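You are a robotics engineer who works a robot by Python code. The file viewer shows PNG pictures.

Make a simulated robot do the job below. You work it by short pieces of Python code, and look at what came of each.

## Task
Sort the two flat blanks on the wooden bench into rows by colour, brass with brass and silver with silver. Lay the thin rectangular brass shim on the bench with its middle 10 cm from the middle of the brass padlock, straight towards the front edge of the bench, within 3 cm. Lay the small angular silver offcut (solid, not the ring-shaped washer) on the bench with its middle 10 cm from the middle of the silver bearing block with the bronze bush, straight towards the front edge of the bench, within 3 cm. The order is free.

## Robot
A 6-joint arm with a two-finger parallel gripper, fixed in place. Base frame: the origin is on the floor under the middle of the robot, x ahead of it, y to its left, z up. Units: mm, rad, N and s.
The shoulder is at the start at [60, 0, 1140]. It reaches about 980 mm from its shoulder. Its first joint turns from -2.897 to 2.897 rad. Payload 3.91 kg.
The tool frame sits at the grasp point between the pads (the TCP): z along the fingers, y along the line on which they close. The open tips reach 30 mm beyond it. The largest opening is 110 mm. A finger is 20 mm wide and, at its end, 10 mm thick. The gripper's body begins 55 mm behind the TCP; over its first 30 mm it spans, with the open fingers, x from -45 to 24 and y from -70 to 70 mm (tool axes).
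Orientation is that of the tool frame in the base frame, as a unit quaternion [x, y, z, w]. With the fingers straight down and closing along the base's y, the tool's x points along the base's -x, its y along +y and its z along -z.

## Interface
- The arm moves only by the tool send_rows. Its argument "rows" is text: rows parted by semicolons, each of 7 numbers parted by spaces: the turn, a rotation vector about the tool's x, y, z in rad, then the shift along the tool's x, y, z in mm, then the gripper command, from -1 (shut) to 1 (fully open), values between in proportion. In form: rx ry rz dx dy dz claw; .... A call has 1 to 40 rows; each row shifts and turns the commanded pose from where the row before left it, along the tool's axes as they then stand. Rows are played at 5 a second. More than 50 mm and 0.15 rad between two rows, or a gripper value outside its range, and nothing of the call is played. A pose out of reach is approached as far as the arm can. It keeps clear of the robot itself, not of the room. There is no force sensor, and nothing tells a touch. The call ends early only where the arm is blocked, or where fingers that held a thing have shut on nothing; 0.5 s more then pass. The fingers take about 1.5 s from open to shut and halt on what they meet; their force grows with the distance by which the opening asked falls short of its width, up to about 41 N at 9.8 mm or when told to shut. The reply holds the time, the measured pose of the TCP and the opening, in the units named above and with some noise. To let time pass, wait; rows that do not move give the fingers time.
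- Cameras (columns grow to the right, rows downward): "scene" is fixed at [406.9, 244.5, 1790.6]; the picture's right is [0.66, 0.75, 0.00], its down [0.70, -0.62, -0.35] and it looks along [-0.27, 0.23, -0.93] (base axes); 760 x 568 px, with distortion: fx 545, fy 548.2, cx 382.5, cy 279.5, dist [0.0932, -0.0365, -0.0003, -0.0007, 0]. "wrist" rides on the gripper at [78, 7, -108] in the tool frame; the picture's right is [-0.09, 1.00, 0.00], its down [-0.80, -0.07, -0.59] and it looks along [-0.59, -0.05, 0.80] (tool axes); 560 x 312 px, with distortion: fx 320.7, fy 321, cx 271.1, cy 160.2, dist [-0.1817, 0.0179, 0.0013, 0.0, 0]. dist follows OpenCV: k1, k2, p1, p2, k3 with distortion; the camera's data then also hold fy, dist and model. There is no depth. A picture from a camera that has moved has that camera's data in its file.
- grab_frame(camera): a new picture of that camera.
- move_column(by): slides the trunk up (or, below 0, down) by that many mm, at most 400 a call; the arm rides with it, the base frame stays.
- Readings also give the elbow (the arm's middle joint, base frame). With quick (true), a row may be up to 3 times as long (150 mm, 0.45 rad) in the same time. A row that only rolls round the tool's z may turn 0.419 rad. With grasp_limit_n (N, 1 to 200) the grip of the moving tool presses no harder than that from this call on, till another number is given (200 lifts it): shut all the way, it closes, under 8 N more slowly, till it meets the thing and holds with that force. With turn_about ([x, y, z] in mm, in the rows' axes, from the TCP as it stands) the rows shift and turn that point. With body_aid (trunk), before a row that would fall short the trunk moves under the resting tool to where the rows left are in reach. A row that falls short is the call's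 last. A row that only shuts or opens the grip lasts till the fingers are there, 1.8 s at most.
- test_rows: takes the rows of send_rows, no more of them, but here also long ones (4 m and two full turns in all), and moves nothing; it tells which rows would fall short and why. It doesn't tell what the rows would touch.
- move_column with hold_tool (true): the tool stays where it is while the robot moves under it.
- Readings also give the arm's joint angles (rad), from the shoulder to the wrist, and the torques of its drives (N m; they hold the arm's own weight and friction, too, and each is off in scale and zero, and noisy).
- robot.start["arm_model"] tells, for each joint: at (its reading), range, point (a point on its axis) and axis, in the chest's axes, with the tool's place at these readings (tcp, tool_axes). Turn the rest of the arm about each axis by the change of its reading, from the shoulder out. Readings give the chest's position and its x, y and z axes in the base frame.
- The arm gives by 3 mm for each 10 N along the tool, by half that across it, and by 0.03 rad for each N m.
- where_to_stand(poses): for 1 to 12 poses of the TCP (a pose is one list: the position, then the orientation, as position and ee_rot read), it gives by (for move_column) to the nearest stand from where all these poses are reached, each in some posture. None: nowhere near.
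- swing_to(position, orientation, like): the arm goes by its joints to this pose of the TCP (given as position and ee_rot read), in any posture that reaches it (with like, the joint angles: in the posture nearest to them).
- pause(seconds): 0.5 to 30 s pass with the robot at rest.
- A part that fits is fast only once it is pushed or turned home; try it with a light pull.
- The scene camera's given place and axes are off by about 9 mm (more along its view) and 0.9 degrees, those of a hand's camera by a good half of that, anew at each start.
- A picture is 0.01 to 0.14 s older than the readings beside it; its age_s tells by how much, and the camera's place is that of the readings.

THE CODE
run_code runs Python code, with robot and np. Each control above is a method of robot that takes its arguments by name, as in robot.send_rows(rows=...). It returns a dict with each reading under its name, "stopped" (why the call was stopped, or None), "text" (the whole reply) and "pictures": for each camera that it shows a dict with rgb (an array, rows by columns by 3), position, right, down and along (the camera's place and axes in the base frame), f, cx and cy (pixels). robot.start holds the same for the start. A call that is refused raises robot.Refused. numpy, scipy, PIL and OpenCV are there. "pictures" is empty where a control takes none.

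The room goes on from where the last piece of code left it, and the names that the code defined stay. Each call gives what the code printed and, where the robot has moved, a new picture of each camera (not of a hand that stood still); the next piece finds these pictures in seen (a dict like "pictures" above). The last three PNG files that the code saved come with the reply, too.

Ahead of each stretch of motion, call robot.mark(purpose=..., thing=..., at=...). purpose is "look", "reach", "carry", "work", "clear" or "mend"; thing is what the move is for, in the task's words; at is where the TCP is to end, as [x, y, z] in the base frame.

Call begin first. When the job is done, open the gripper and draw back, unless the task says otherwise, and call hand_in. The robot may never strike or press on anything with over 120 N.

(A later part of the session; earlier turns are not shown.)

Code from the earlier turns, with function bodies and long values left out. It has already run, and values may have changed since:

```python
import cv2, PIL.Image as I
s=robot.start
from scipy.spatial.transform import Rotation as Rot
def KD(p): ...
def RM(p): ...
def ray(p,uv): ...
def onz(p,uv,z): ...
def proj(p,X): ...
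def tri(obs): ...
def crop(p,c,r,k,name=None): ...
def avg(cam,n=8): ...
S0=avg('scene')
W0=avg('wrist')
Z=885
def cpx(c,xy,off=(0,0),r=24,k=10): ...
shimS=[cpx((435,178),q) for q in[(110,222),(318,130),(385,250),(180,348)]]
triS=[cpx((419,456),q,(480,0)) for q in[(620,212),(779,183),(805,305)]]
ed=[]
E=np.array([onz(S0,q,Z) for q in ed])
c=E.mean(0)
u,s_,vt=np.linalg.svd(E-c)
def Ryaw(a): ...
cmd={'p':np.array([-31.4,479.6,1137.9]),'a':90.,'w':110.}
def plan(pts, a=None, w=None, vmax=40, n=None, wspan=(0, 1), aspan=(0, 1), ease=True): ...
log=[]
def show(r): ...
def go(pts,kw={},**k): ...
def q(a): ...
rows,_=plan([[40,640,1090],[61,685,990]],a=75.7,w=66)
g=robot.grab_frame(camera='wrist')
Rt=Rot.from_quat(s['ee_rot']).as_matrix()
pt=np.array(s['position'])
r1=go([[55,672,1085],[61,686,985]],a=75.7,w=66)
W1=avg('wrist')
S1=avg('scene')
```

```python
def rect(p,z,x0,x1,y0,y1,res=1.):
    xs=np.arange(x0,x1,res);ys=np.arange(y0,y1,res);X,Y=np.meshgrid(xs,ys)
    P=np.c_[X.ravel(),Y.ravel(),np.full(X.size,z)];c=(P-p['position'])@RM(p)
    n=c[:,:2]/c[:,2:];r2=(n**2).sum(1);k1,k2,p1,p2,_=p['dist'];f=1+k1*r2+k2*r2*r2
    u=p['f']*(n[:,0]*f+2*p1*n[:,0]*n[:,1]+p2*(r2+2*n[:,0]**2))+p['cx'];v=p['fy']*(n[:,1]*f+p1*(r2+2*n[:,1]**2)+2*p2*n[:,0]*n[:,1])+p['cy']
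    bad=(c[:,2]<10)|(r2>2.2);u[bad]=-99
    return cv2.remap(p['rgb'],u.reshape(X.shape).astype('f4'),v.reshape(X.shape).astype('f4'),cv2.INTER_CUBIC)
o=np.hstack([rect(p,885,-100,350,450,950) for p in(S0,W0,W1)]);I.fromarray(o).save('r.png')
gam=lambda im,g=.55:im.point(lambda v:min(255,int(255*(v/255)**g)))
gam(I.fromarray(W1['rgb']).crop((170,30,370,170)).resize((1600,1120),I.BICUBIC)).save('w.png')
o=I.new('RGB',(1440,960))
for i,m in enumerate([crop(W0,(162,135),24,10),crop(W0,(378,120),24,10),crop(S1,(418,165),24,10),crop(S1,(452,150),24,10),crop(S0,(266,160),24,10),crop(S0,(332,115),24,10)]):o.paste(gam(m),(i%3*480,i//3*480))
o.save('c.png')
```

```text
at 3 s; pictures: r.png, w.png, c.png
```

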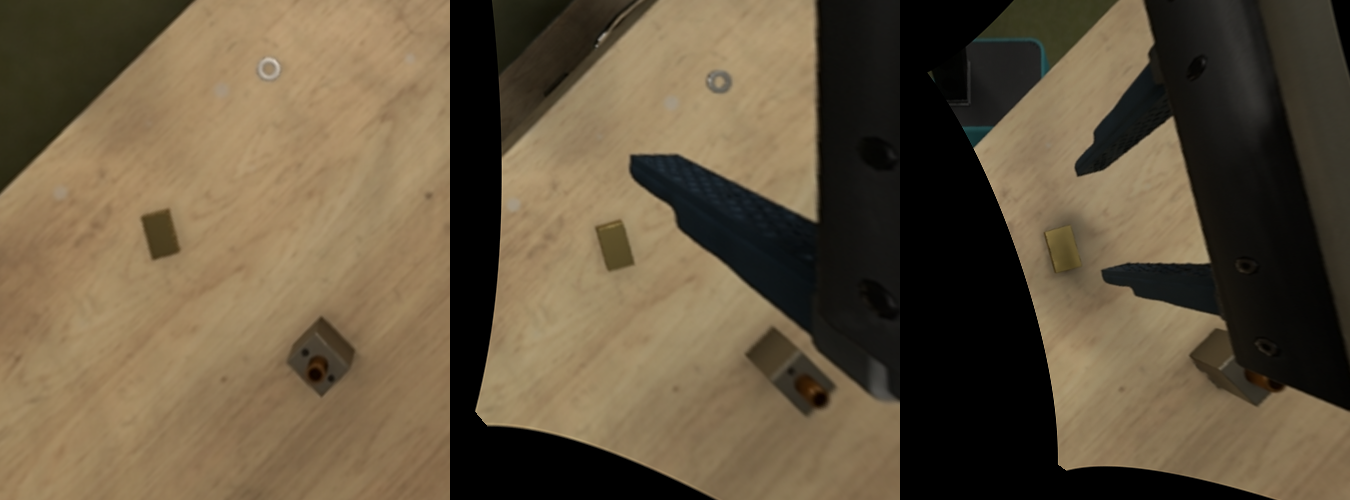

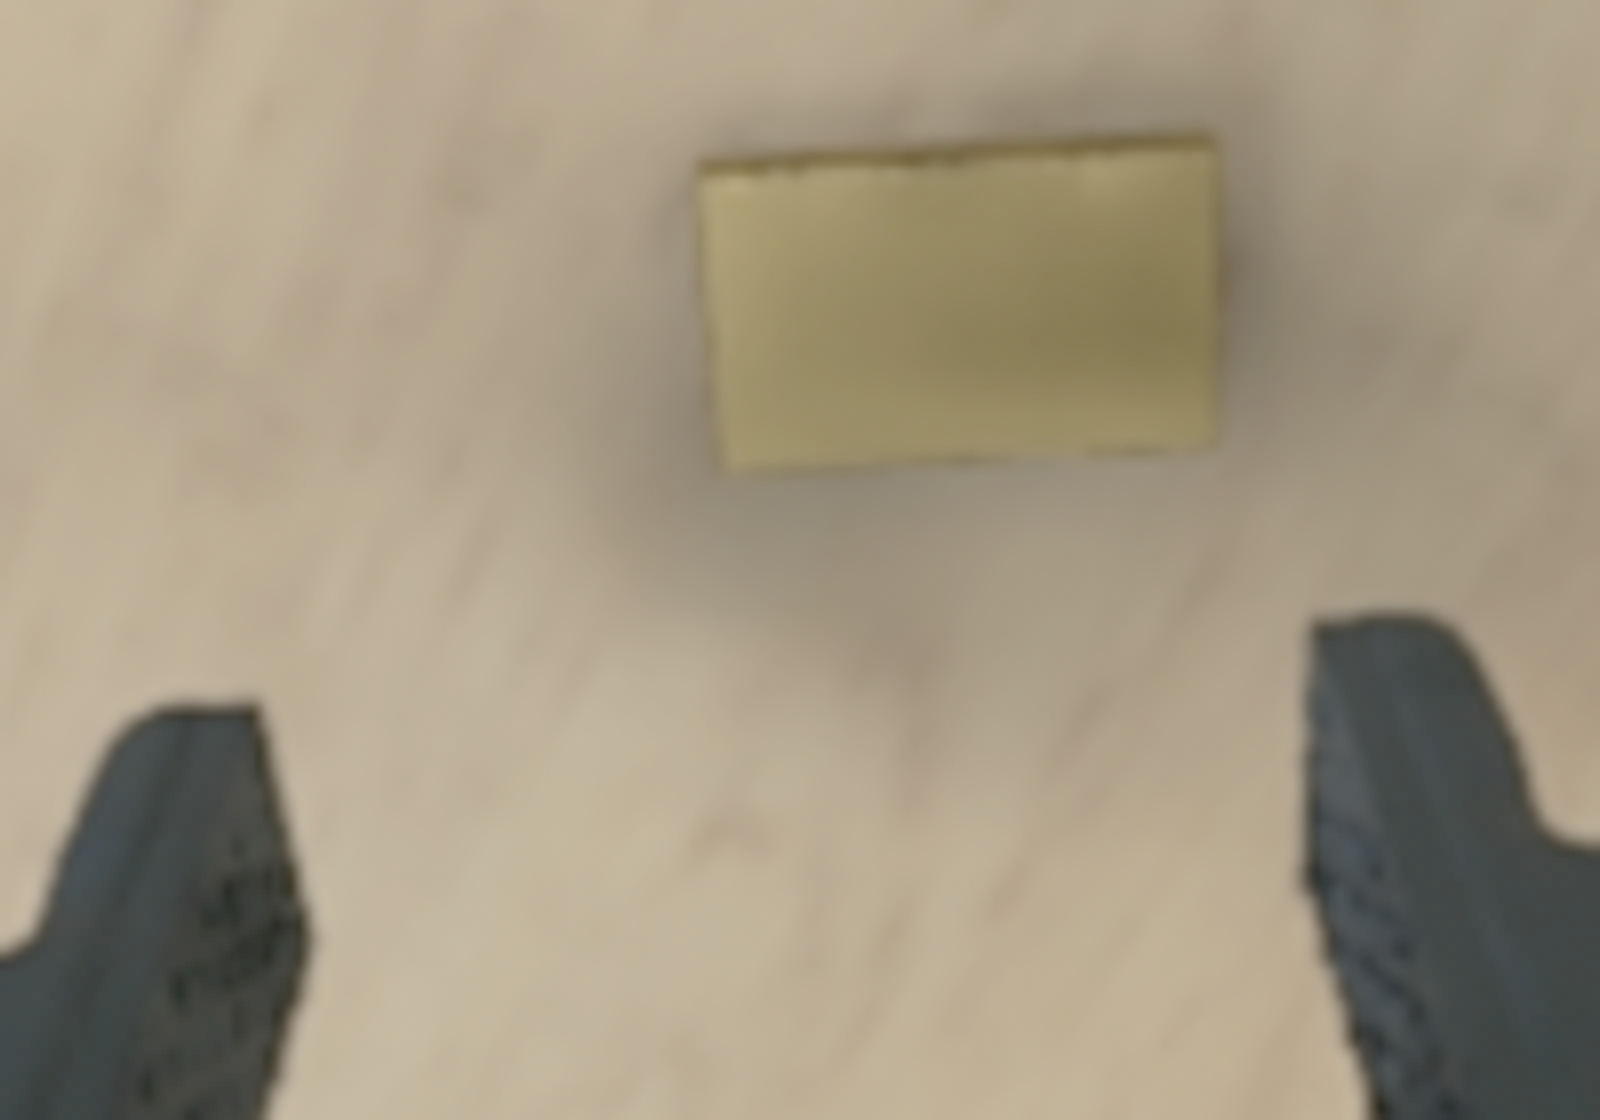

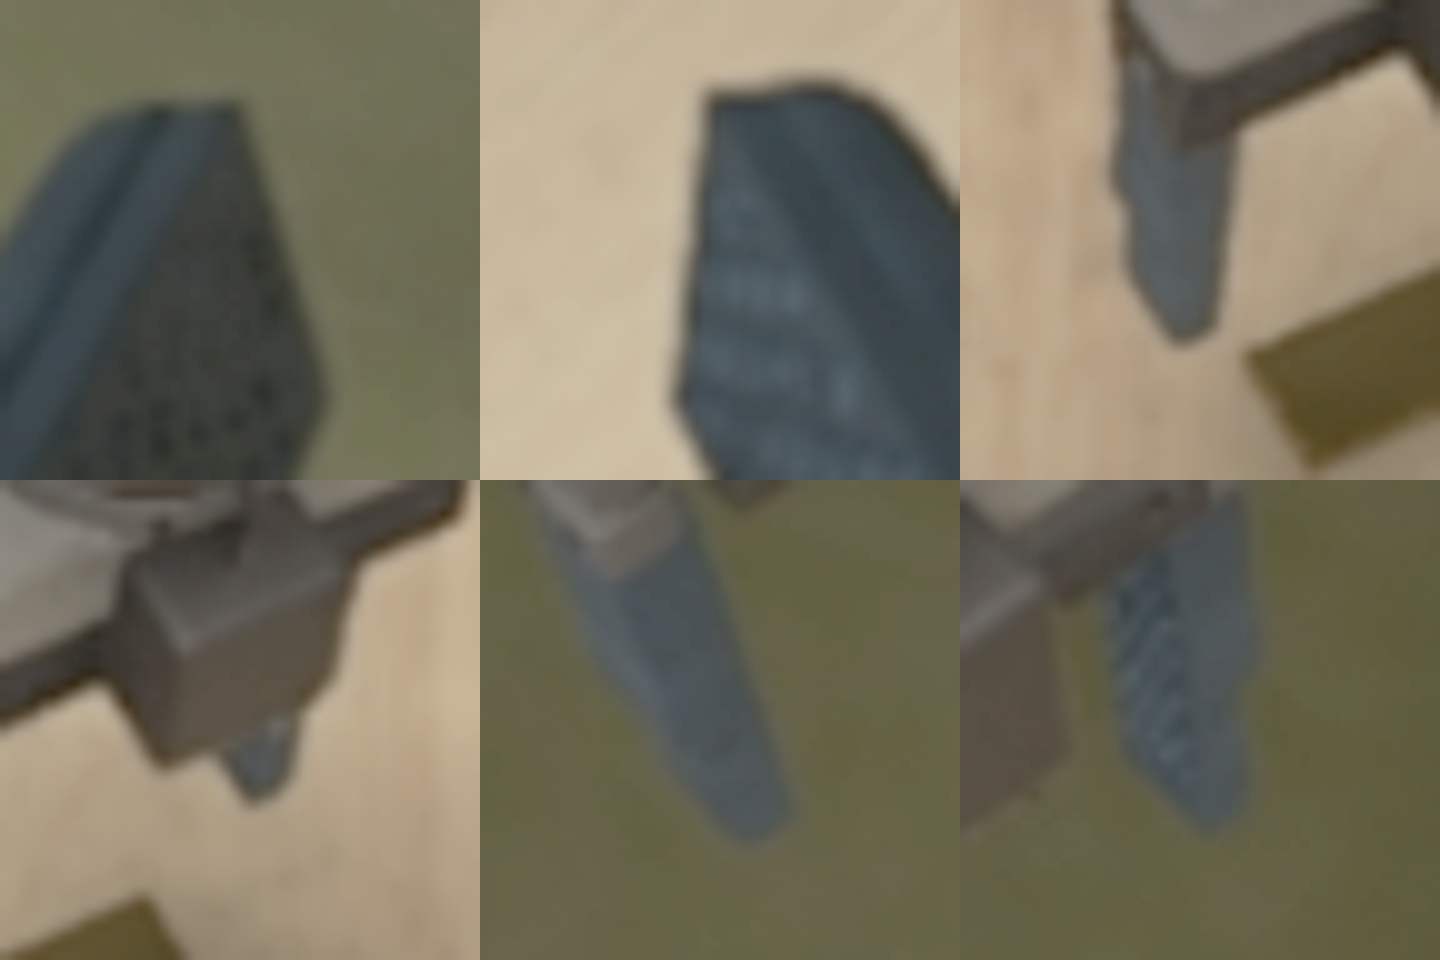

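```python
from scipy.optimize import least_squares
def hp(im,s1=1.2,s2=7):
    g=np.log(im.astype('f4').mean(2)+5);return cv2.GaussianBlur(g,(0,0),s1)-cv2.GaussianBlur(g,(0,0),s2)
def woodmask(im):
    f=im.astype(float);m=((f[...,0]>118)&(f[...,2]>72)&(f[...,0]>f[...,2]+25)).astype('u1');return cv2.erode(m,np.ones((13,13),'u1'))
def match(pa,pb,z,box,h=16,sr=20,step=14,th=.6,s1=1.2):
    A=rect(pa,z,*box);B=rect(pb,z,*box);a=hp(A,s1);b=hp(B,s1);ma=woodmask(A);mb=woodmask(B);out=[]
    for y in range(h+sr,A.shape[0]-h-sr,step):
        for x in range(h+sr,A.shape[1]-h-sr,step):
            if not ma[y-h:y+h+1,x-h:x+h+1].all():continue
            R=cv2.matchTemplate(b[y-h-sr:y+h+sr+1,x-h-sr:x+h+sr+1],a[y-h:y+h+1,x-h:x+h+1],cv2.TM_CCOEFF_NORMED)
            j,i=np.unravel_index(R.argmax(),R.shape)
            if R[j,i]<th or min(i,j)<1 or max(i,j)>2*sr-1:continue
            xb,yb=x+i-sr,y+j-sr
            if not mb[yb-h:yb+h+1,xb-h:xb+h+1].all():continue
            gx=np.array([R[j,i+1]-R[j,i-1],R[j+1,i]-R[j-1,i]])/2
            hxy=(R[j+1,i+1]+R[j-1,i-1]-R[j+1,i-1]-R[j-1,i+1])/4
            H=np.array([[R[j,i+1]+R[j,i-1]-2*R[j,i],hxy],[hxy,R[j+1,i]+R[j-1,i]-2*R[j,i]]])
            d=-np.linalg.solve(H,gx)
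            if abs(d).max()>1.2:continue
            out.append((proj(pa,[box[0]+x,box[2]+y,z])[0],proj(pb,[box[0]+xb+d[0],box[2]+yb+d[1],z])[0]))
    return np.array(out)
box=(-100,400,350,1000)
V={'S':S0,'W0':W0,'W1':W1}
M={(a,b):match(V[a],V[b],885,box) for a,b in[('W0','S'),('W1','S'),('W1','W0')]}
print({k:len(v) for k,v in M.items()})
def mount(p,r):
    R=Rot.from_quat(r['ee_rot']).as_matrix();return R.T@(p['position']-np.array(r['position'])),R.T@RM(p)
m0=mount(W0,s);m1=mount(W1,r1);print(m0[0],m1[0],Rot.from_matrix(m0[1].T@m1[1]).as_rotvec()*1000)
mp=(m0[0]+m1[0])/2;mR=Rot.from_matrix([m0[1],m1[1]]).mean().as_matrix()
def corr(p,x):
    R=RM(p);p2=dict(p);p2['position']=p['position']+R@x[:3];R2=R@Rot.from_rotvec(x[3:6]).as_matrix()
    p2['right'],p2['down'],p2['along']=R2.T;return p2
camT=dict(W0,position=mp,right=mR[:,0],down=mR[:,1],along=mR[:,2])
w8=lambda x,y:(170+(x+.5)/8-.5,30+(y+.5)/8-.5)
tips=[(109.9,[cpx((162,135),(243,100)),cpx((162,135),(332,392)),cpx((378,120),(706,91),(480,0)),cpx((378,120),(672,402),(480,0))]),
      (65.7,[w8(261,704),w8(315,940),w8(1309,620),w8(1300,880)])]
def onzN(p,uv,z):
    K,D=KD(p);n=cv2.undistortPointsIter(np.array(uv,float)[:,None],K,D,None,None,(3,60,1e-10))[:,0]
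    d=np.c_[n,np.ones(len(n))]@RM(p).T;return p['position']+d*((z-p['position'][2])/d[:,2])[:,None]
def cams(x):
    C={'S':corr(S0,x[6:12])};ws=[k for k in V if k!='S']
    for i,k in enumerate(ws):C[k]=corr(corr(V[k],x[:6]),x[15+6*i:21+6*i])
    return C
def res(x,parts=False):
    C=cams(x);z=x[12];R=[]
    for (a,b),m in M.items():
        if len(m):
            e=(onzN(C[a],m[:,0],z)-onzN(C[b],m[:,1],z))[:,:2].ravel()/(1. if b=='S' or b=='W0' else .4)
            R.append(np.sign(e)*np.sqrt(np.log1p(e*e)))
    ct=corr(camT,x[:6]);hw=x[13];g=x[14]
    for w,uv in tips:R.append((proj(ct,[(hw,-w/2-g,30),(-hw,-w/2-g,30),(hw,w/2+g,30),(-hw,w/2+g,30)])-uv).ravel()/.5)
    R+=[x[:3]/3.5,x[3:6]/.006,x[6:9]/8,x[9:12]/.012,[(hw-9)/2,g/.5]]
    n=(len(x)-15)//6;R.append(x[15:]/np.tile([.3,.3,.3,.0012,.0012,.0012],n))
    return R if parts else np.concatenate(R)
def solve():
    x0=np.zeros(15+6*(len(V)-1));x0[12]=885;x0[13]=9
    sol=least_squares(res,x0,x_scale='jac');x=sol.x;sd=np.sqrt(np.diag(np.linalg.inv(sol.jac.T@sol.jac)))
    print('wrist',x[:3],x[3:6]*1000,'scene',x[6:9],x[9:12]*1000,'z,hw,g',x[12:15],'sd',sd[:3],sd[12]);print([round(float(np.sqrt(np.mean(np.square(r)))),2) for r in res(x,True)]);return x
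X=solve();C=cams(X)
sh=[w8(698,172),w8(1220,146),w8(1218,448),w8(720,474)]
for t in(2,4):
    P=onzN(C['W1'],sh,X[12]+t);E=np.roll(P,-1,0)-P;print(P.mean(0),np.linalg.norm(E,axis=1),np.degrees(np.arctan2(E[:,1],E[:,0])))
```

```text
{('W0', 'S'): 268, ('W1', 'S'): 37, ('W1', 'W0'): 64}
[  79.02    7.54 -107.6 ] [  78.43    7.07 -105.51] [-0.76 -3.92  0.36]
wrist [ 0.81 -0.07 -8.53] [ 5.14  1.09 -4.73] scene [ 6.31 -4.69 -4.17] [2.4  4.98 1.23] z,hw,g [878.52   9.31   0.22] sd [0.29 0.32 1.07] 1.0129881767407036
[0.17, 0.27, 0.29, 0.53, 0.86, 1.41, 0.68, 0.64, 0.27, 0.33, 0.52]
[ 61.5  701.   880.52] [44.91 28.27 45.57 28.41] [  74.52  -14.77 -105.3   163.89]
[ 60.76 701.12 882.52] [44.5  28.01 45.16 28.15] [  74.52  -14.77 -105.3   163.89]
at 3 s; pictures: none, as the robot has not moved
```

```python
np.set_printoptions(precision=4,suppress=True)
print(r1['text']);print(r1['pictures'].keys())
for p in [W1,seen['wrist']]+[robot.grab_frame(camera='wrist')['pictures']['wrist'] for _ in range(2)]+list(r1['pictures'].values()):print(p['position'],p['right'],p['along'],p['age_s'])
am=robot.start['arm_model']
def fk(r):
    p=np.array(am['tcp'],float);R=np.array(am['tool_axes']).T
    for i in range(6,-1,-1):
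        Q=Rot.from_rotvec(np.array(am['axis'][i])*(r['joint angles'][i]-am['at'][i])).as_matrix();c=np.array(am['point'][i]);p=c+Q@(p-c);R=Q@R
    A=np.array(r['chest axes']).T;return np.array(r['chest position'])+A@p,A@R
print(fk(s),fk(r1))
```

```text
time_s: 2.7
position: [60.4, 686.1, 986.2]
ee_rot: [0.122, 0.993, 0.0, 0.002]
width: 65.5
joint angles: [-1.571, 0.949, 0.0, 1.147, -0.003, 1.047, 1.817]
joint torques: [0.78, -26.02, 0.4, -7.4, -0.3, -0.3, 0.16]
elbow: [61.9, 347.1, 1343.1]
joints allow a turn about the tool's z of: [1.047, -4.712]
trunk travel left (down, up): [-565.0, 45.0]
chest position: [0.2, -0.3, 1140.6]
chest axes: [[1.0, -0.0002, 0.0001], [0.0002, 1.0, 0.0], [-0.0001, 0.0, 1.0]]
dict_keys([])
[ -14.4  712.  1091.4] [ 0.3282  0.9446 -0.0001] [ 0.565  -0.1964 -0.8014] 0.052
[ -14.4  712.  1091.4] [ 0.3282  0.9446 -0.0001] [ 0.565  -0.1964 -0.8014] 0.052
[ -14.4  712.  1091.4] [ 0.3282  0.9446 -0.0001] [ 0.565  -0.1964 -0.8014] 0.052
[ -14.4  712.  1091.4] [ 0.3282  0.9446 -0.0001] [ 0.565  -0.1964 -0.8014] 0.052
(array([ -30.9224,  479.5754, 1137.652 ]), array([[-1.    ,  0.0003,  0.0003],
       [ 0.0003,  1.    , -0.0015],
       [-0.0003, -0.0015, -1.    ]])) (array([ 60.8572, 685.5568, 985.2339]), array([[-0.9702,  0.2423,  0.0026],
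       [ 0.2423,  0.9702, -0.0015],
       [-0.0029, -0.0008, -1.    ]]))
at 3 s; pictures: none, as the robot has not moved
```

```python
np.set_printoptions(precision=2,suppress=True)
camT['position']=np.array([78.3,7.3,-107.6])
robot.mark(purpose='reach',thing='brass shim',at=[61,701,908])
r2=go([[61,700,960],[61,701,922]],a=74.9,w=58,vmax=22)
import time;time.sleep(.5)
W2=avg('wrist');print(W2['position'],W2['along'],fk(r2)[0])
gam(I.fromarray(W2['rgb']).crop((170,30,370,170)).resize((1600,1120),I.BICUBIC)).save('w.png')
```

```text
t 4.2 pos [60.5, 701.7, 920.9] cmd [ 61. 701. 922.] yaw 74.94 zax [    0.     2. -1000.] w 59.7 stopped None
 q [-1.571, 1.079, 0.0, 1.068, 0.0, 0.995, 1.833] tau [0.24, -28.52, 0.35, -6.95, -0.23, -0.32, 0.23] chest [0.2, -0.0, 1140.6]
[ -12.9  727.6 1027.7] [ 0.56 -0.2  -0.8 ] [ 60.32 701.09 921.3 ]
at 4 s; pictures: scene, wrist, w.png
```

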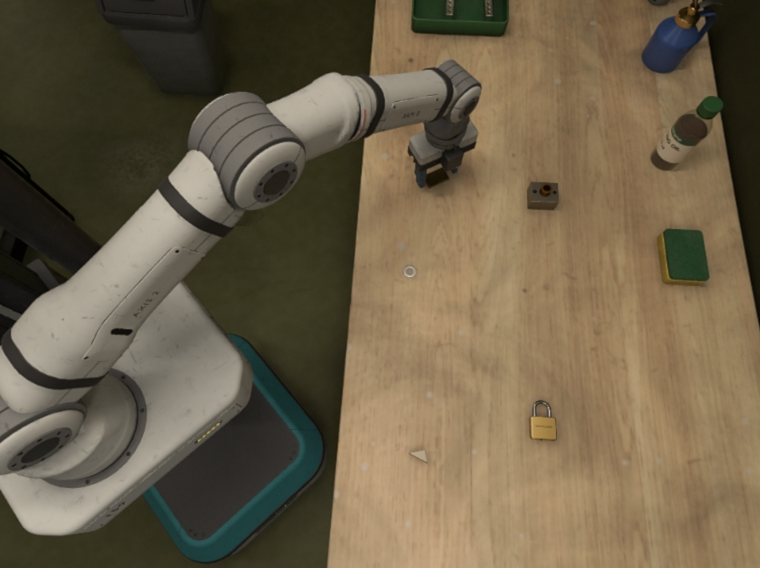

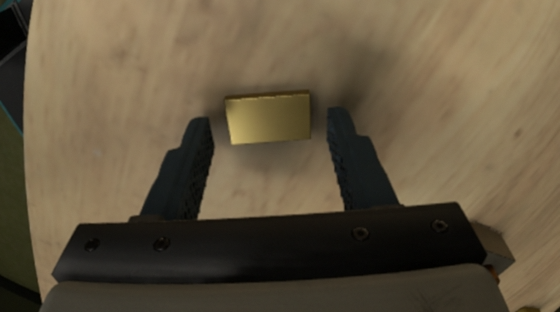

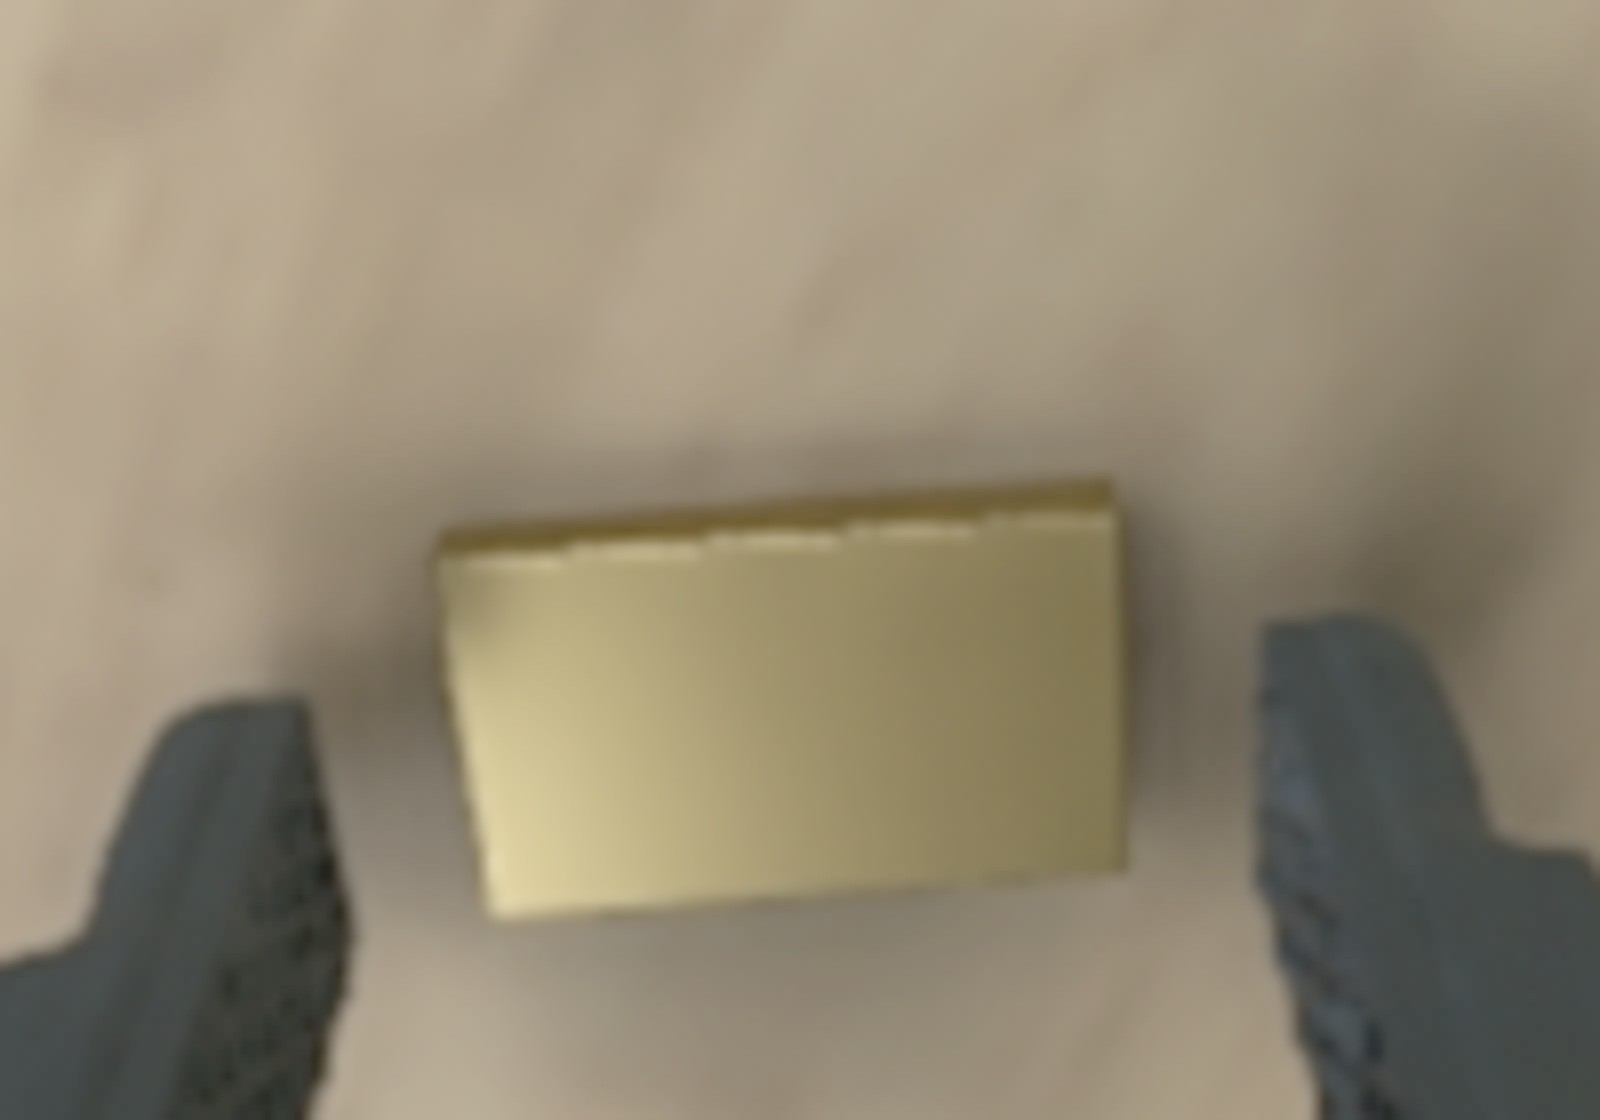

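```python
V['W2']=W2
def woodmask(im):
    f=im.astype(float);m=((f[...,0]>95)&(f[...,2]>62)&(f[...,0]>f[...,2]+20)&(f[...,2]>.55*f[...,0])).astype('u1');return cv2.erode(m,np.ones((9,9),'u1'))
M[('W2','W1')]=match(W2,W1,885,box,h=10,sr=6,step=8,s1=.8)
M[('W2','W0')]=match(W2,W0,885,box,h=14,sr=8,step=12)
print({k:len(v) for k,v in M.items()})
X=solve();C=cams(X)
sh2=[w8(434,557),w8(1124,506),w8(1130,872),w8(487,922)]
P=np.array([tri([(C['W1'],a),(C['W2'],b)])[0] for a,b in zip(sh,sh2)]);print(P)
for t in(3,4,5):
    P=onzN(C['W2'],sh2,X[12]+t);E=np.roll(P,-1,0)-P;print(t,P[:2],P.mean(0),np.linalg.norm(E,axis=1),np.degrees(np.arctan2(E[:,1],E[:,0])))
print('bottom',onzN(C['W2'],[w8(440,527),w8(1114,477)],X[12]))
def toolof(p):
    R=RM(p)@RM(camT).T;return p['position']-R@camT['position'],R
print(toolof(W2),X[15:].reshape(-1,6))
```

```text
{('W0', 'S'): 268, ('W1', 'S'): 37, ('W1', 'W0'): 64, ('W2', 'W1'): 155, ('W2', 'W0'): 26}
wrist [ 0.86 -1.07 -8.27] [ 4.76  0.61 -4.01] scene [ 6.56 -4.2  -4.06] [2.33 4.26 1.58] z,hw,g [877.25   9.33   0.31] sd [0.26 0.3  1.06] 0.9457889349125679
[0.17, 0.28, 0.29, 0.71, 0.72, 0.53, 0.85, 1.38, 0.6, 0.63, 0.25, 0.45, 0.8]
[[ 40.12 683.63 884.17]
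 [ 52.5  726.13 882.47]
 [ 79.25 718.92 882.81]
 [ 65.95 676.23 886.2 ]]
3 [[ 41.6  682.37 880.25]
 [ 53.58 726.12 880.25]] [ 61.31 700.28 880.25] [45.36 28.28 46.21 28.87] [  74.68  -15.25 -104.59  163.06]
4 [[ 41.21 682.69 881.25]
 [ 53.11 726.15 881.25]] [ 60.8  700.48 881.25] [45.06 28.09 45.91 28.69] [  74.68  -15.25 -104.59  163.06]
5 [[ 40.82 683.   882.25]
 [ 52.65 726.18 882.25]] [ 60.28 700.68 882.25] [44.77 27.91 45.61 28.5 ] [  74.68  -15.25 -104.59  163.06]
bottom [[ 40.89 682.72 877.25]
 [ 52.75 725.99 877.25]]
(array([ 60.73, 700.22, 920.04]), array([[-0.97,  0.26, -0.  ],
       [ 0.26,  0.97, -0.  ],
       [ 0.  , -0.  , -1.  ]])) [[-0.27 -0.21  0.28  0.   -0.   -0.  ]
 [-0.01  0.07  0.22 -0.    0.   -0.  ]
 [ 0.26  0.07 -0.53  0.    0.    0.  ]]
at 4 s; pictures: none, as the robot has not moved
```

```python
def grip(w,extra=0,**kw):
    r=robot.send_rows(rows=';'.join(["0 0 0 0 0 0 %.4f"%(w/55-1)]*(1+extra)),**kw);cmd['w']=w;log.append(r);show(r);return r
robot.mark(purpose='reach',thing='brass shim',at=[60.5,701,909])
rows,new=plan([[60.7,701.2,910.2]],a=75.0,n=3)
r3=robot.send_rows(rows=';'.join(rows+["0 0 0 0 0 0 -1"]),grasp_limit_n=25);cmd.update(new);cmd['w']=0;show(r3)
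W3=avg('wrist',4);print(toolof(W3)[0],fk(r3)[0])
gam(I.fromarray(W3['rgb']).crop((170,50,370,190)).resize((1200,840),I.BICUBIC)).save('w.png')
```

```text
t 6.1 pos [59.9, 700.9, 910.1] cmd [ 60.7 701.2 910.2] yaw 74.94 zax [    0.     2. -1000.] w 44.1 stopped None
 q [-1.571, 1.096, 0.0, 1.061, 0.0, 0.983, 1.833] tau [0.36, -26.01, 0.44, -5.91, -0.38, -0.37, 0.26] chest [0.2, -0.4, 1140.6]
[ 60.09 699.44 910.24] [ 60.32 702.06 911.96]
at 6 s; pictures: scene, wrist, w.png
```

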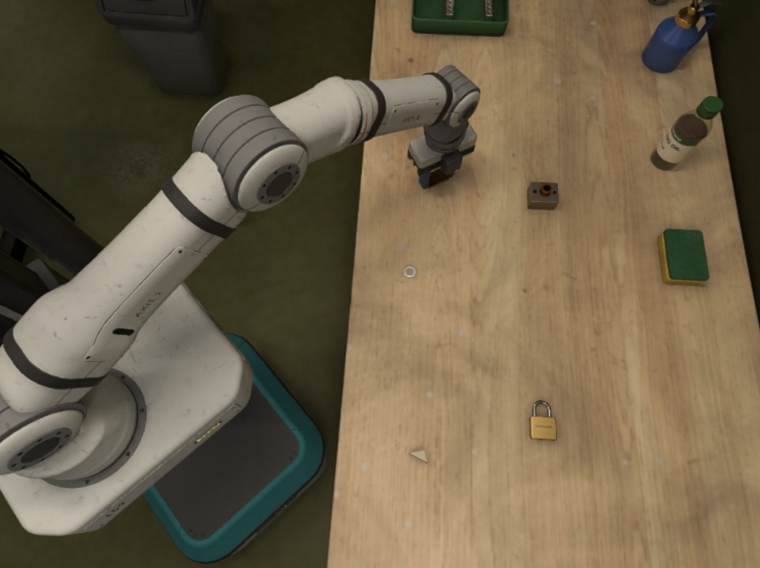

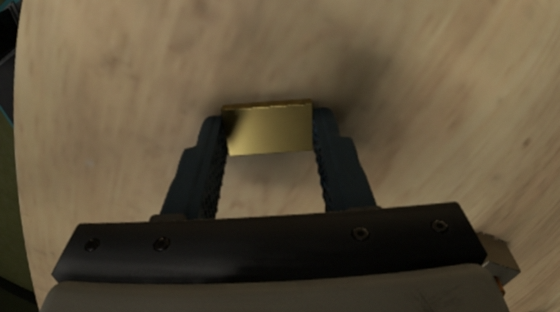

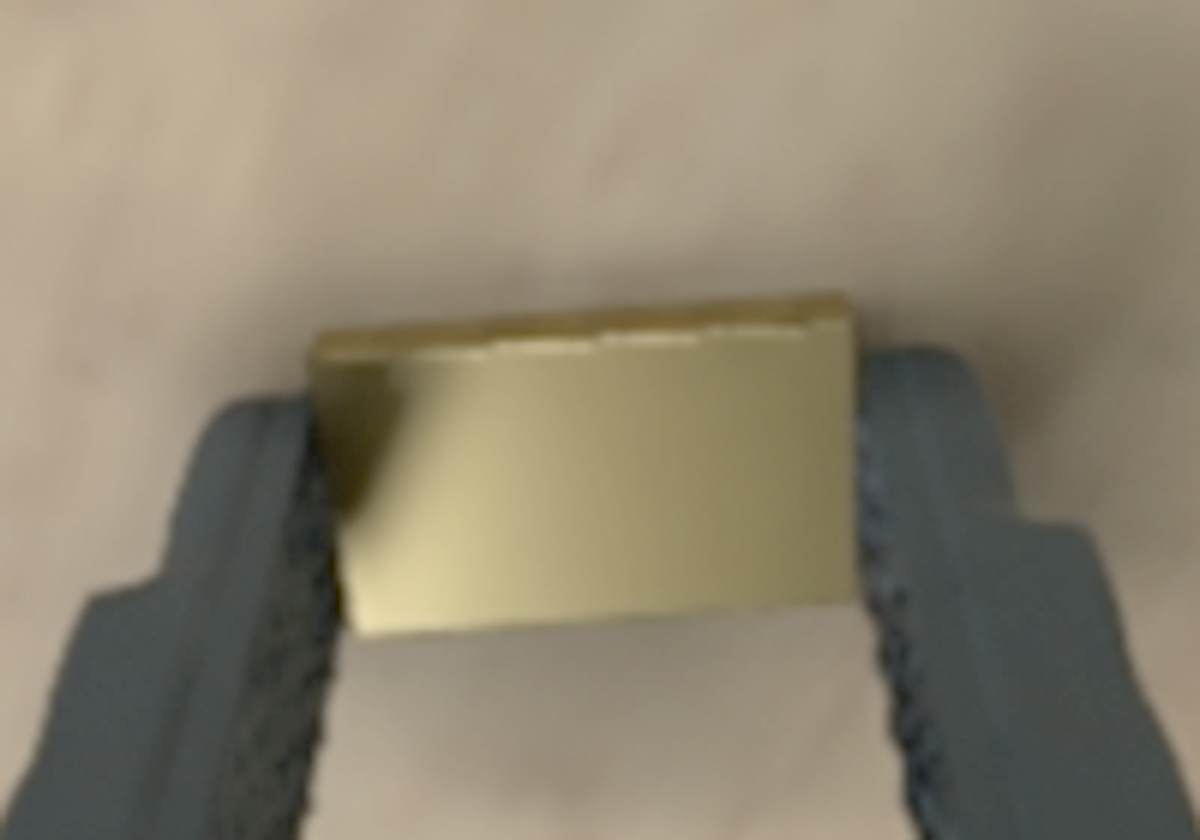

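```python
V['W3']=W3;M[('W3','W2')]=match(W3,W2,885,box,h=10,sr=6,step=8,s1=.8)
X=solve();C=cams(X);print(C['W3']['position']-C['W2']['position'])
ZB=X[12];Sc=C['S']
E=onzN(Sc,ed,ZB);c=E.mean(0);e=np.linalg.svd(E-c)[2][0];front=np.array([e[1],-e[0],0]);front*=-np.sign(front[0]);print('front',front,np.degrees(np.arctan2(front[1],front[0])))
lockA=onz(Sc,(542.5,420.5),ZB+7);lockB=onz(Sc,(542.7,427.7),ZB+7);lock=(2*lockA+lockB)/3
blk=onz(Sc,(544.3,191.6),ZB+30)
print(lockA,lockB,blk,'block bottom corners',onzN(Sc,[cpx((543,196),k,(960,0)) for k in[(1043,178),(1045,368),(1310,380)]],ZB))
T1=lock+100*front;T2=blk+100*front;print(T1,T2)
P=onzN(Sc,triS,ZB+3);print(P,P.mean(0));E=np.roll(P,-1,0)-P;print(np.linalg.norm(E,axis=1),np.degrees(np.arctan2(E[:,1],E[:,0])))
```

```text
wrist [ 0.87 -1.   -8.25] [ 5.17  0.52 -3.68] scene [ 6.25 -4.25 -2.3 ] [2.83 4.18 1.78] z,hw,g [877.82   9.33   0.3 ] sd [0.25 0.29 1.06] 0.9276262344016081
[0.18, 0.29, 0.3, 0.71, 0.72, 0.82, 0.55, 0.87, 1.38, 0.61, 0.57, 0.26, 0.44, 1.03]
[ -0.08  -0.03 -10.68]
front [-0.71 -0.71  0.  ] -135.01589042308927
[501.56 517.22 884.82] [509.21 509.15 884.82] [224.93 815.62 907.82] block bottom corners [[193.46 813.85 877.82]
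 [221.6  784.63 877.82]
 [256.12 819.4  877.82]]
[433.38 443.84 884.82] [154.2  744.93 907.82]
[[395.67 322.17 880.82]
 [409.22 344.09 880.82]
 [425.06 334.78 880.82]] [409.98 333.68 880.82]
[25.77 18.37 31.98] [  58.26  -30.44 -156.79]
at 6 s; pictures: none, as the robot has not moved
```

```python
g1=np.array([433.4,443.8,910.8]);p=cmd['p'];up=np.array([0,0,1.])
robot.mark(purpose='carry',thing='brass shim',at=list(g1))
r4=go([p+70*up,p+75*up,g1+75*up,g1+70*up,g1],a=100,vmax=32)
W4=avg('wrist');print(toolof(W4)[0],fk(r4)[0])
gam(I.fromarray(W4['rgb']).resize((1680,936),I.BICUBIC),.7).save('w.png')
```

```text
t 11.4 pos [432.9, 444.6, 910.3] cmd [433.4 443.8 910.8] yaw 99.76 zax [    4.     0. -1000.] w 44.1 stopped None
 q [-0.873, 0.829, 0.0, 1.642, -0.003, 0.667, 0.705] tau [-0.41, -23.36, 0.29, -4.85, -0.28, -0.15, 0.23] chest [0.6, -0.2, 1140.6]
[434.3  444.64 909.73] [434.13 444.4  911.52]
at 11 s; pictures: scene, wrist, w.png
```

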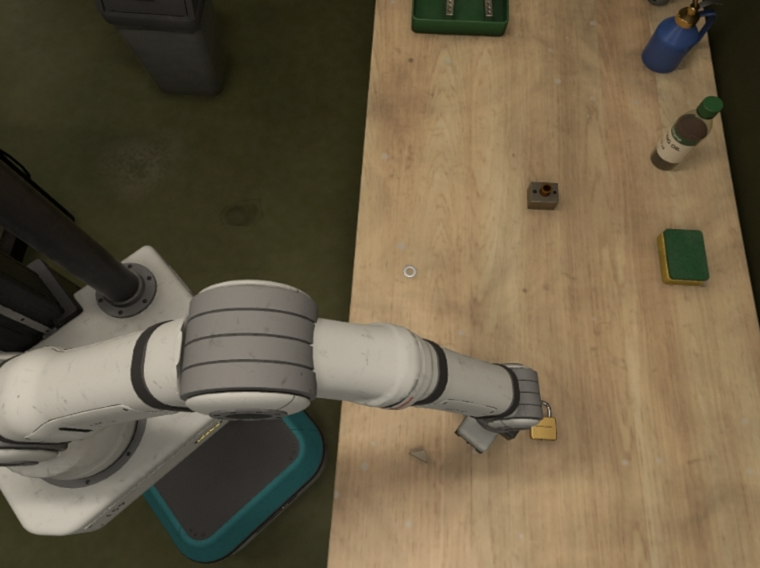

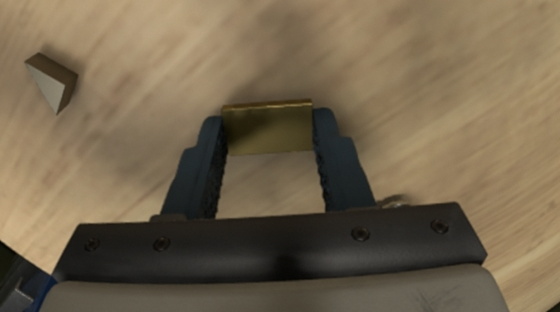

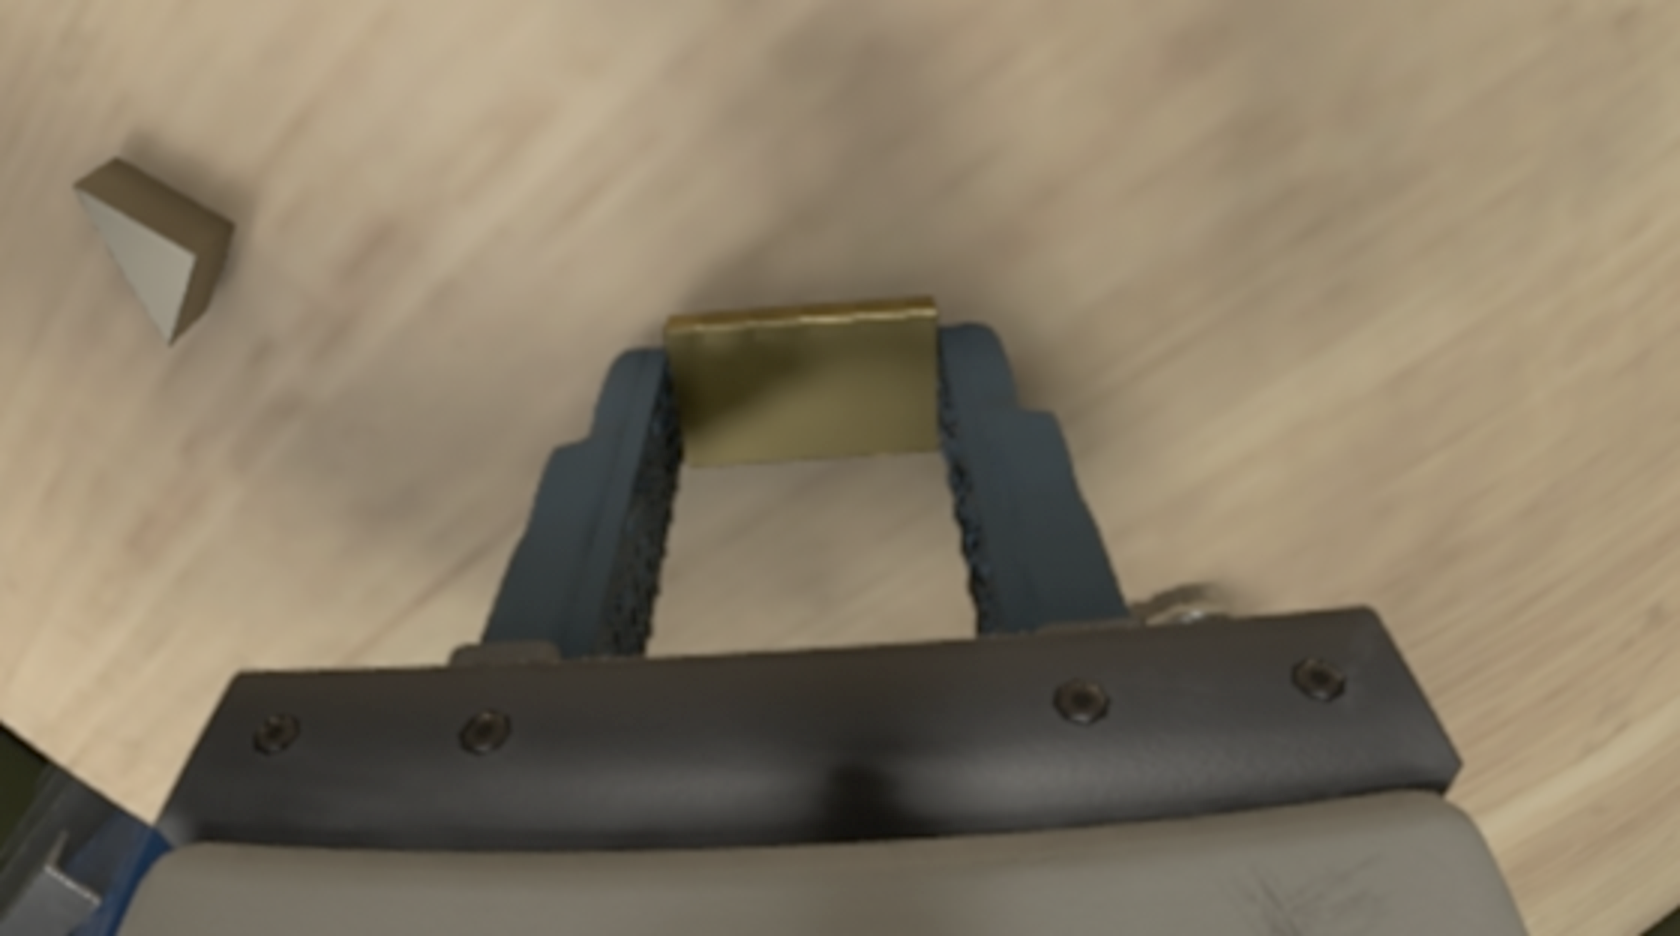

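```python
w3=lambda x,y:((x+.5)/3-.5,(y+.5)/3-.5)
C4=corr(W4,X[:6])
print('bottom',onzN(C4,[w3(117,157),w3(235,226),w3(207,310)],879))
tt=[w3(72,187),w3(194,255),w3(170,348)]
for t in (8,10,12):
    P=onzN(C4,tt,879+t);E=np.roll(P,-1,0)-P;print(t,P,P.mean(0),np.linalg.norm(E,axis=1),np.degrees(np.arctan2(E[:,1],E[:,0])))
print(onzN(Sc,triS,889))
```

```text
bottom [[397.75 324.59 879.  ]
 [410.63 345.96 879.  ]
 [426.89 336.39 879.  ]]
8 [[399.87 319.87 887.  ]
 [412.45 342.11 887.  ]
 [430.36 332.33 887.  ]] [414.23 331.44 887.  ] [25.54 20.41 32.93] [  60.51  -28.64 -157.78]
10 [[399.14 321.62 889.  ]
 [411.53 343.53 889.  ]
 [429.18 333.89 889.  ]] [413.28 333.01 889.  ] [25.17 20.11 32.45] [  60.51  -28.64 -157.78]
12 [[398.4  323.37 891.  ]
 [410.61 344.95 891.  ]
 [428.   335.45 891.  ]] [412.34 334.59 891.  ] [24.79 19.81 31.96] [  60.51  -28.64 -157.78]
[[395.78 321.54 889.  ]
 [409.22 343.26 889.  ]
 [424.91 334.03 889.  ]]
at 11 s; pictures: none, as the robot has not moved
```

```python
robot.mark(purpose='clear',thing='brass shim',at=list(cmd['p']))
r5=grip(58)
assert r5['width']>52
g2=np.array([412.2,337.6,912.]);p=cmd['p']
robot.mark(purpose='reach',thing='silver offcut',at=list(g2))
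r6=go([p+50*up,p+50*up,g2+55*up,g2+55*up,g2],a=112.6,w=38,wspan=(.3,.65),vmax=22)
W6=avg('wrist');print(toolof(W6)[0],fk(r6)[0])
gam(I.fromarray(W6['rgb']).crop((170,30,370,170)).resize((1600,1120),I.BICUBIC),.7).save('w.png')
```

```text
t 12.1 pos [432.7, 444.7, 910.3] cmd [433.4 443.8 910.8] yaw 100.10 zax [    2.    -2. -1000.] w 58.4 stopped None
 q [-0.873, 0.831, 0.0, 1.642, -0.002, 0.668, 0.698] tau [0.33, -23.14, 0.53, -5.48, -0.35, -0.17, 0.26] chest [0.4, -0.2, 1140.6]
t 15.0 pos [411.2, 337.8, 911.1] cmd [412.2 337.6 912. ] yaw 112.37 zax [    3.    -4. -1000.] w 38.0 stopped None
 q [-0.768, 0.684, 0.0, 1.974, -0.009, 0.483, 0.384] tau [0.95, -20.18, 0.33, -4.26, -0.29, -0.28, 0.17] chest [0.4, -0.1, 1140.6]
[412.54 336.49 911.13] [411.92 337.91 911.73]
at 15 s; pictures: scene, wrist, w.png
```

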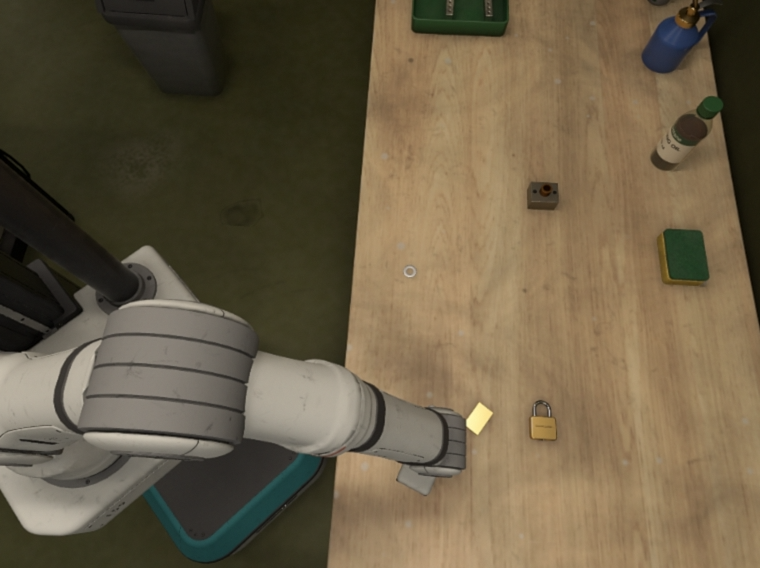

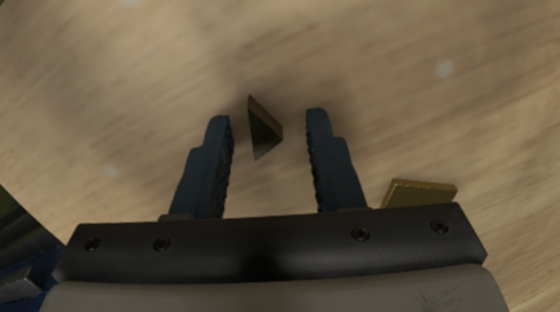

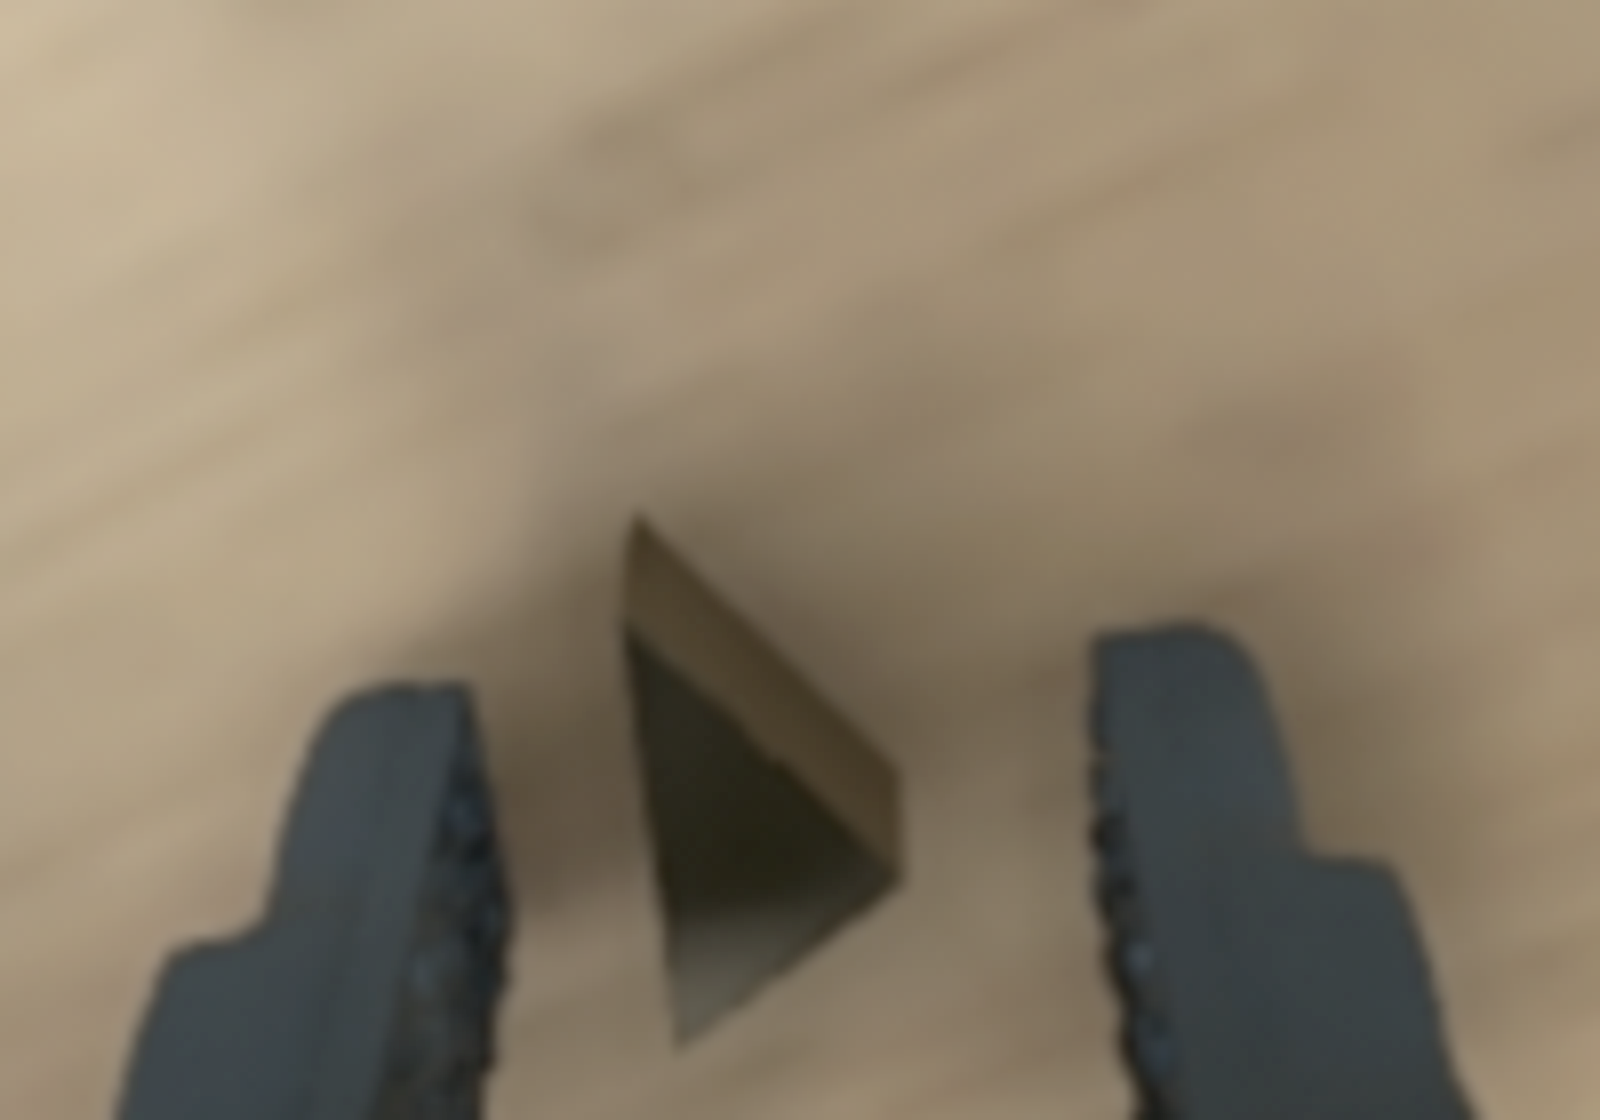

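```python
r7=grip(0,grasp_limit_n=15)
W7=avg('wrist',4)
gam(I.fromarray(W7['rgb']).crop((170,60,370,200)).resize((1000,700),I.BICUBIC),.6).save('w.png')
g3=np.array([154.5,747.,912.]);p=cmd['p']
path=[p+75*up,p+80*up,g3+80*up,g3+75*up,g3]
rows,_=plan(path,a=125,vmax=32);print(len(rows),robot.test_rows(rows=';'.join(rows))['text'])
```

```text
t 17.3 pos [412.1, 337.4, 910.8] cmd [412.2 337.6 912. ] yaw 112.37 zax [    3.    -4. -1000.] w 15.0 stopped None
 q [-0.768, 0.684, 0.0, 1.97, -0.009, 0.489, 0.384] tau [0.49, -20.12, 0.26, -4.28, -0.29, -0.3, 0.21] chest [0.4, -0.3, 1140.6]
27 every row is in reach
at 17 s; pictures: scene, wrist, w.png
```

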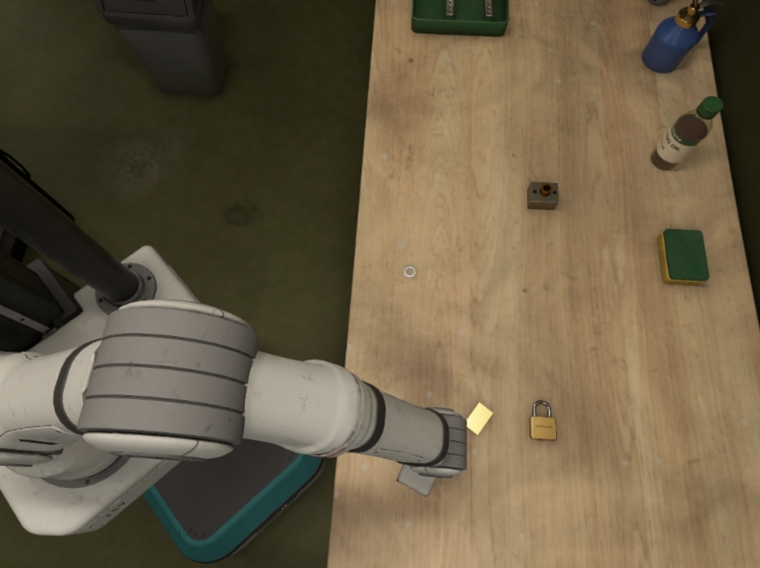

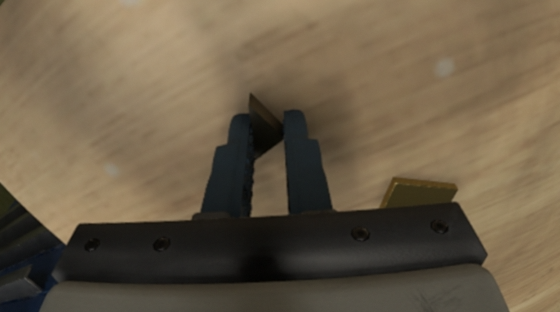

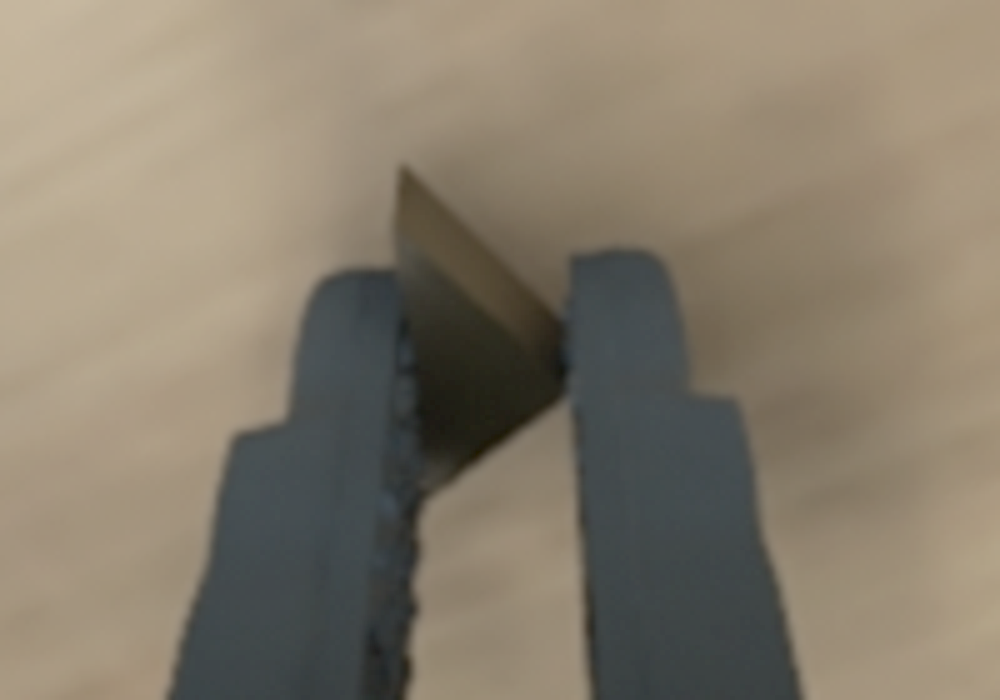

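```python
robot.mark(purpose='carry',thing='silver offcut',at=list(g3))
r8=go(path,vmax=32)
W8=avg('wrist',4);print(toolof(W8)[0],fk(r8)[0],toolof(W7)[0])
gam(I.fromarray(W8['rgb']).crop((170,60,370,200)).resize((1000,700),I.BICUBIC),.6).save('w.png')
```

```text
t 23.0 pos [154.1, 747.2, 911.9] cmd [154.5 747.  912. ] yaw 112.37 zax [    3.    -4. -1000.] w 15.0 stopped None
 q [-1.447, 1.295, 0.0, 0.635, -0.002, 1.215, 1.056] tau [0.24, -29.9, 0.33, -7.74, -0.26, -0.2, 0.23] chest [0.3, -0.0, 1140.6]
[153.99 746.79 912.4 ] [153.92 748.21 913.42] [411.99 336.94 911.17]
at 23 s; pictures: scene, wrist, w.png
```

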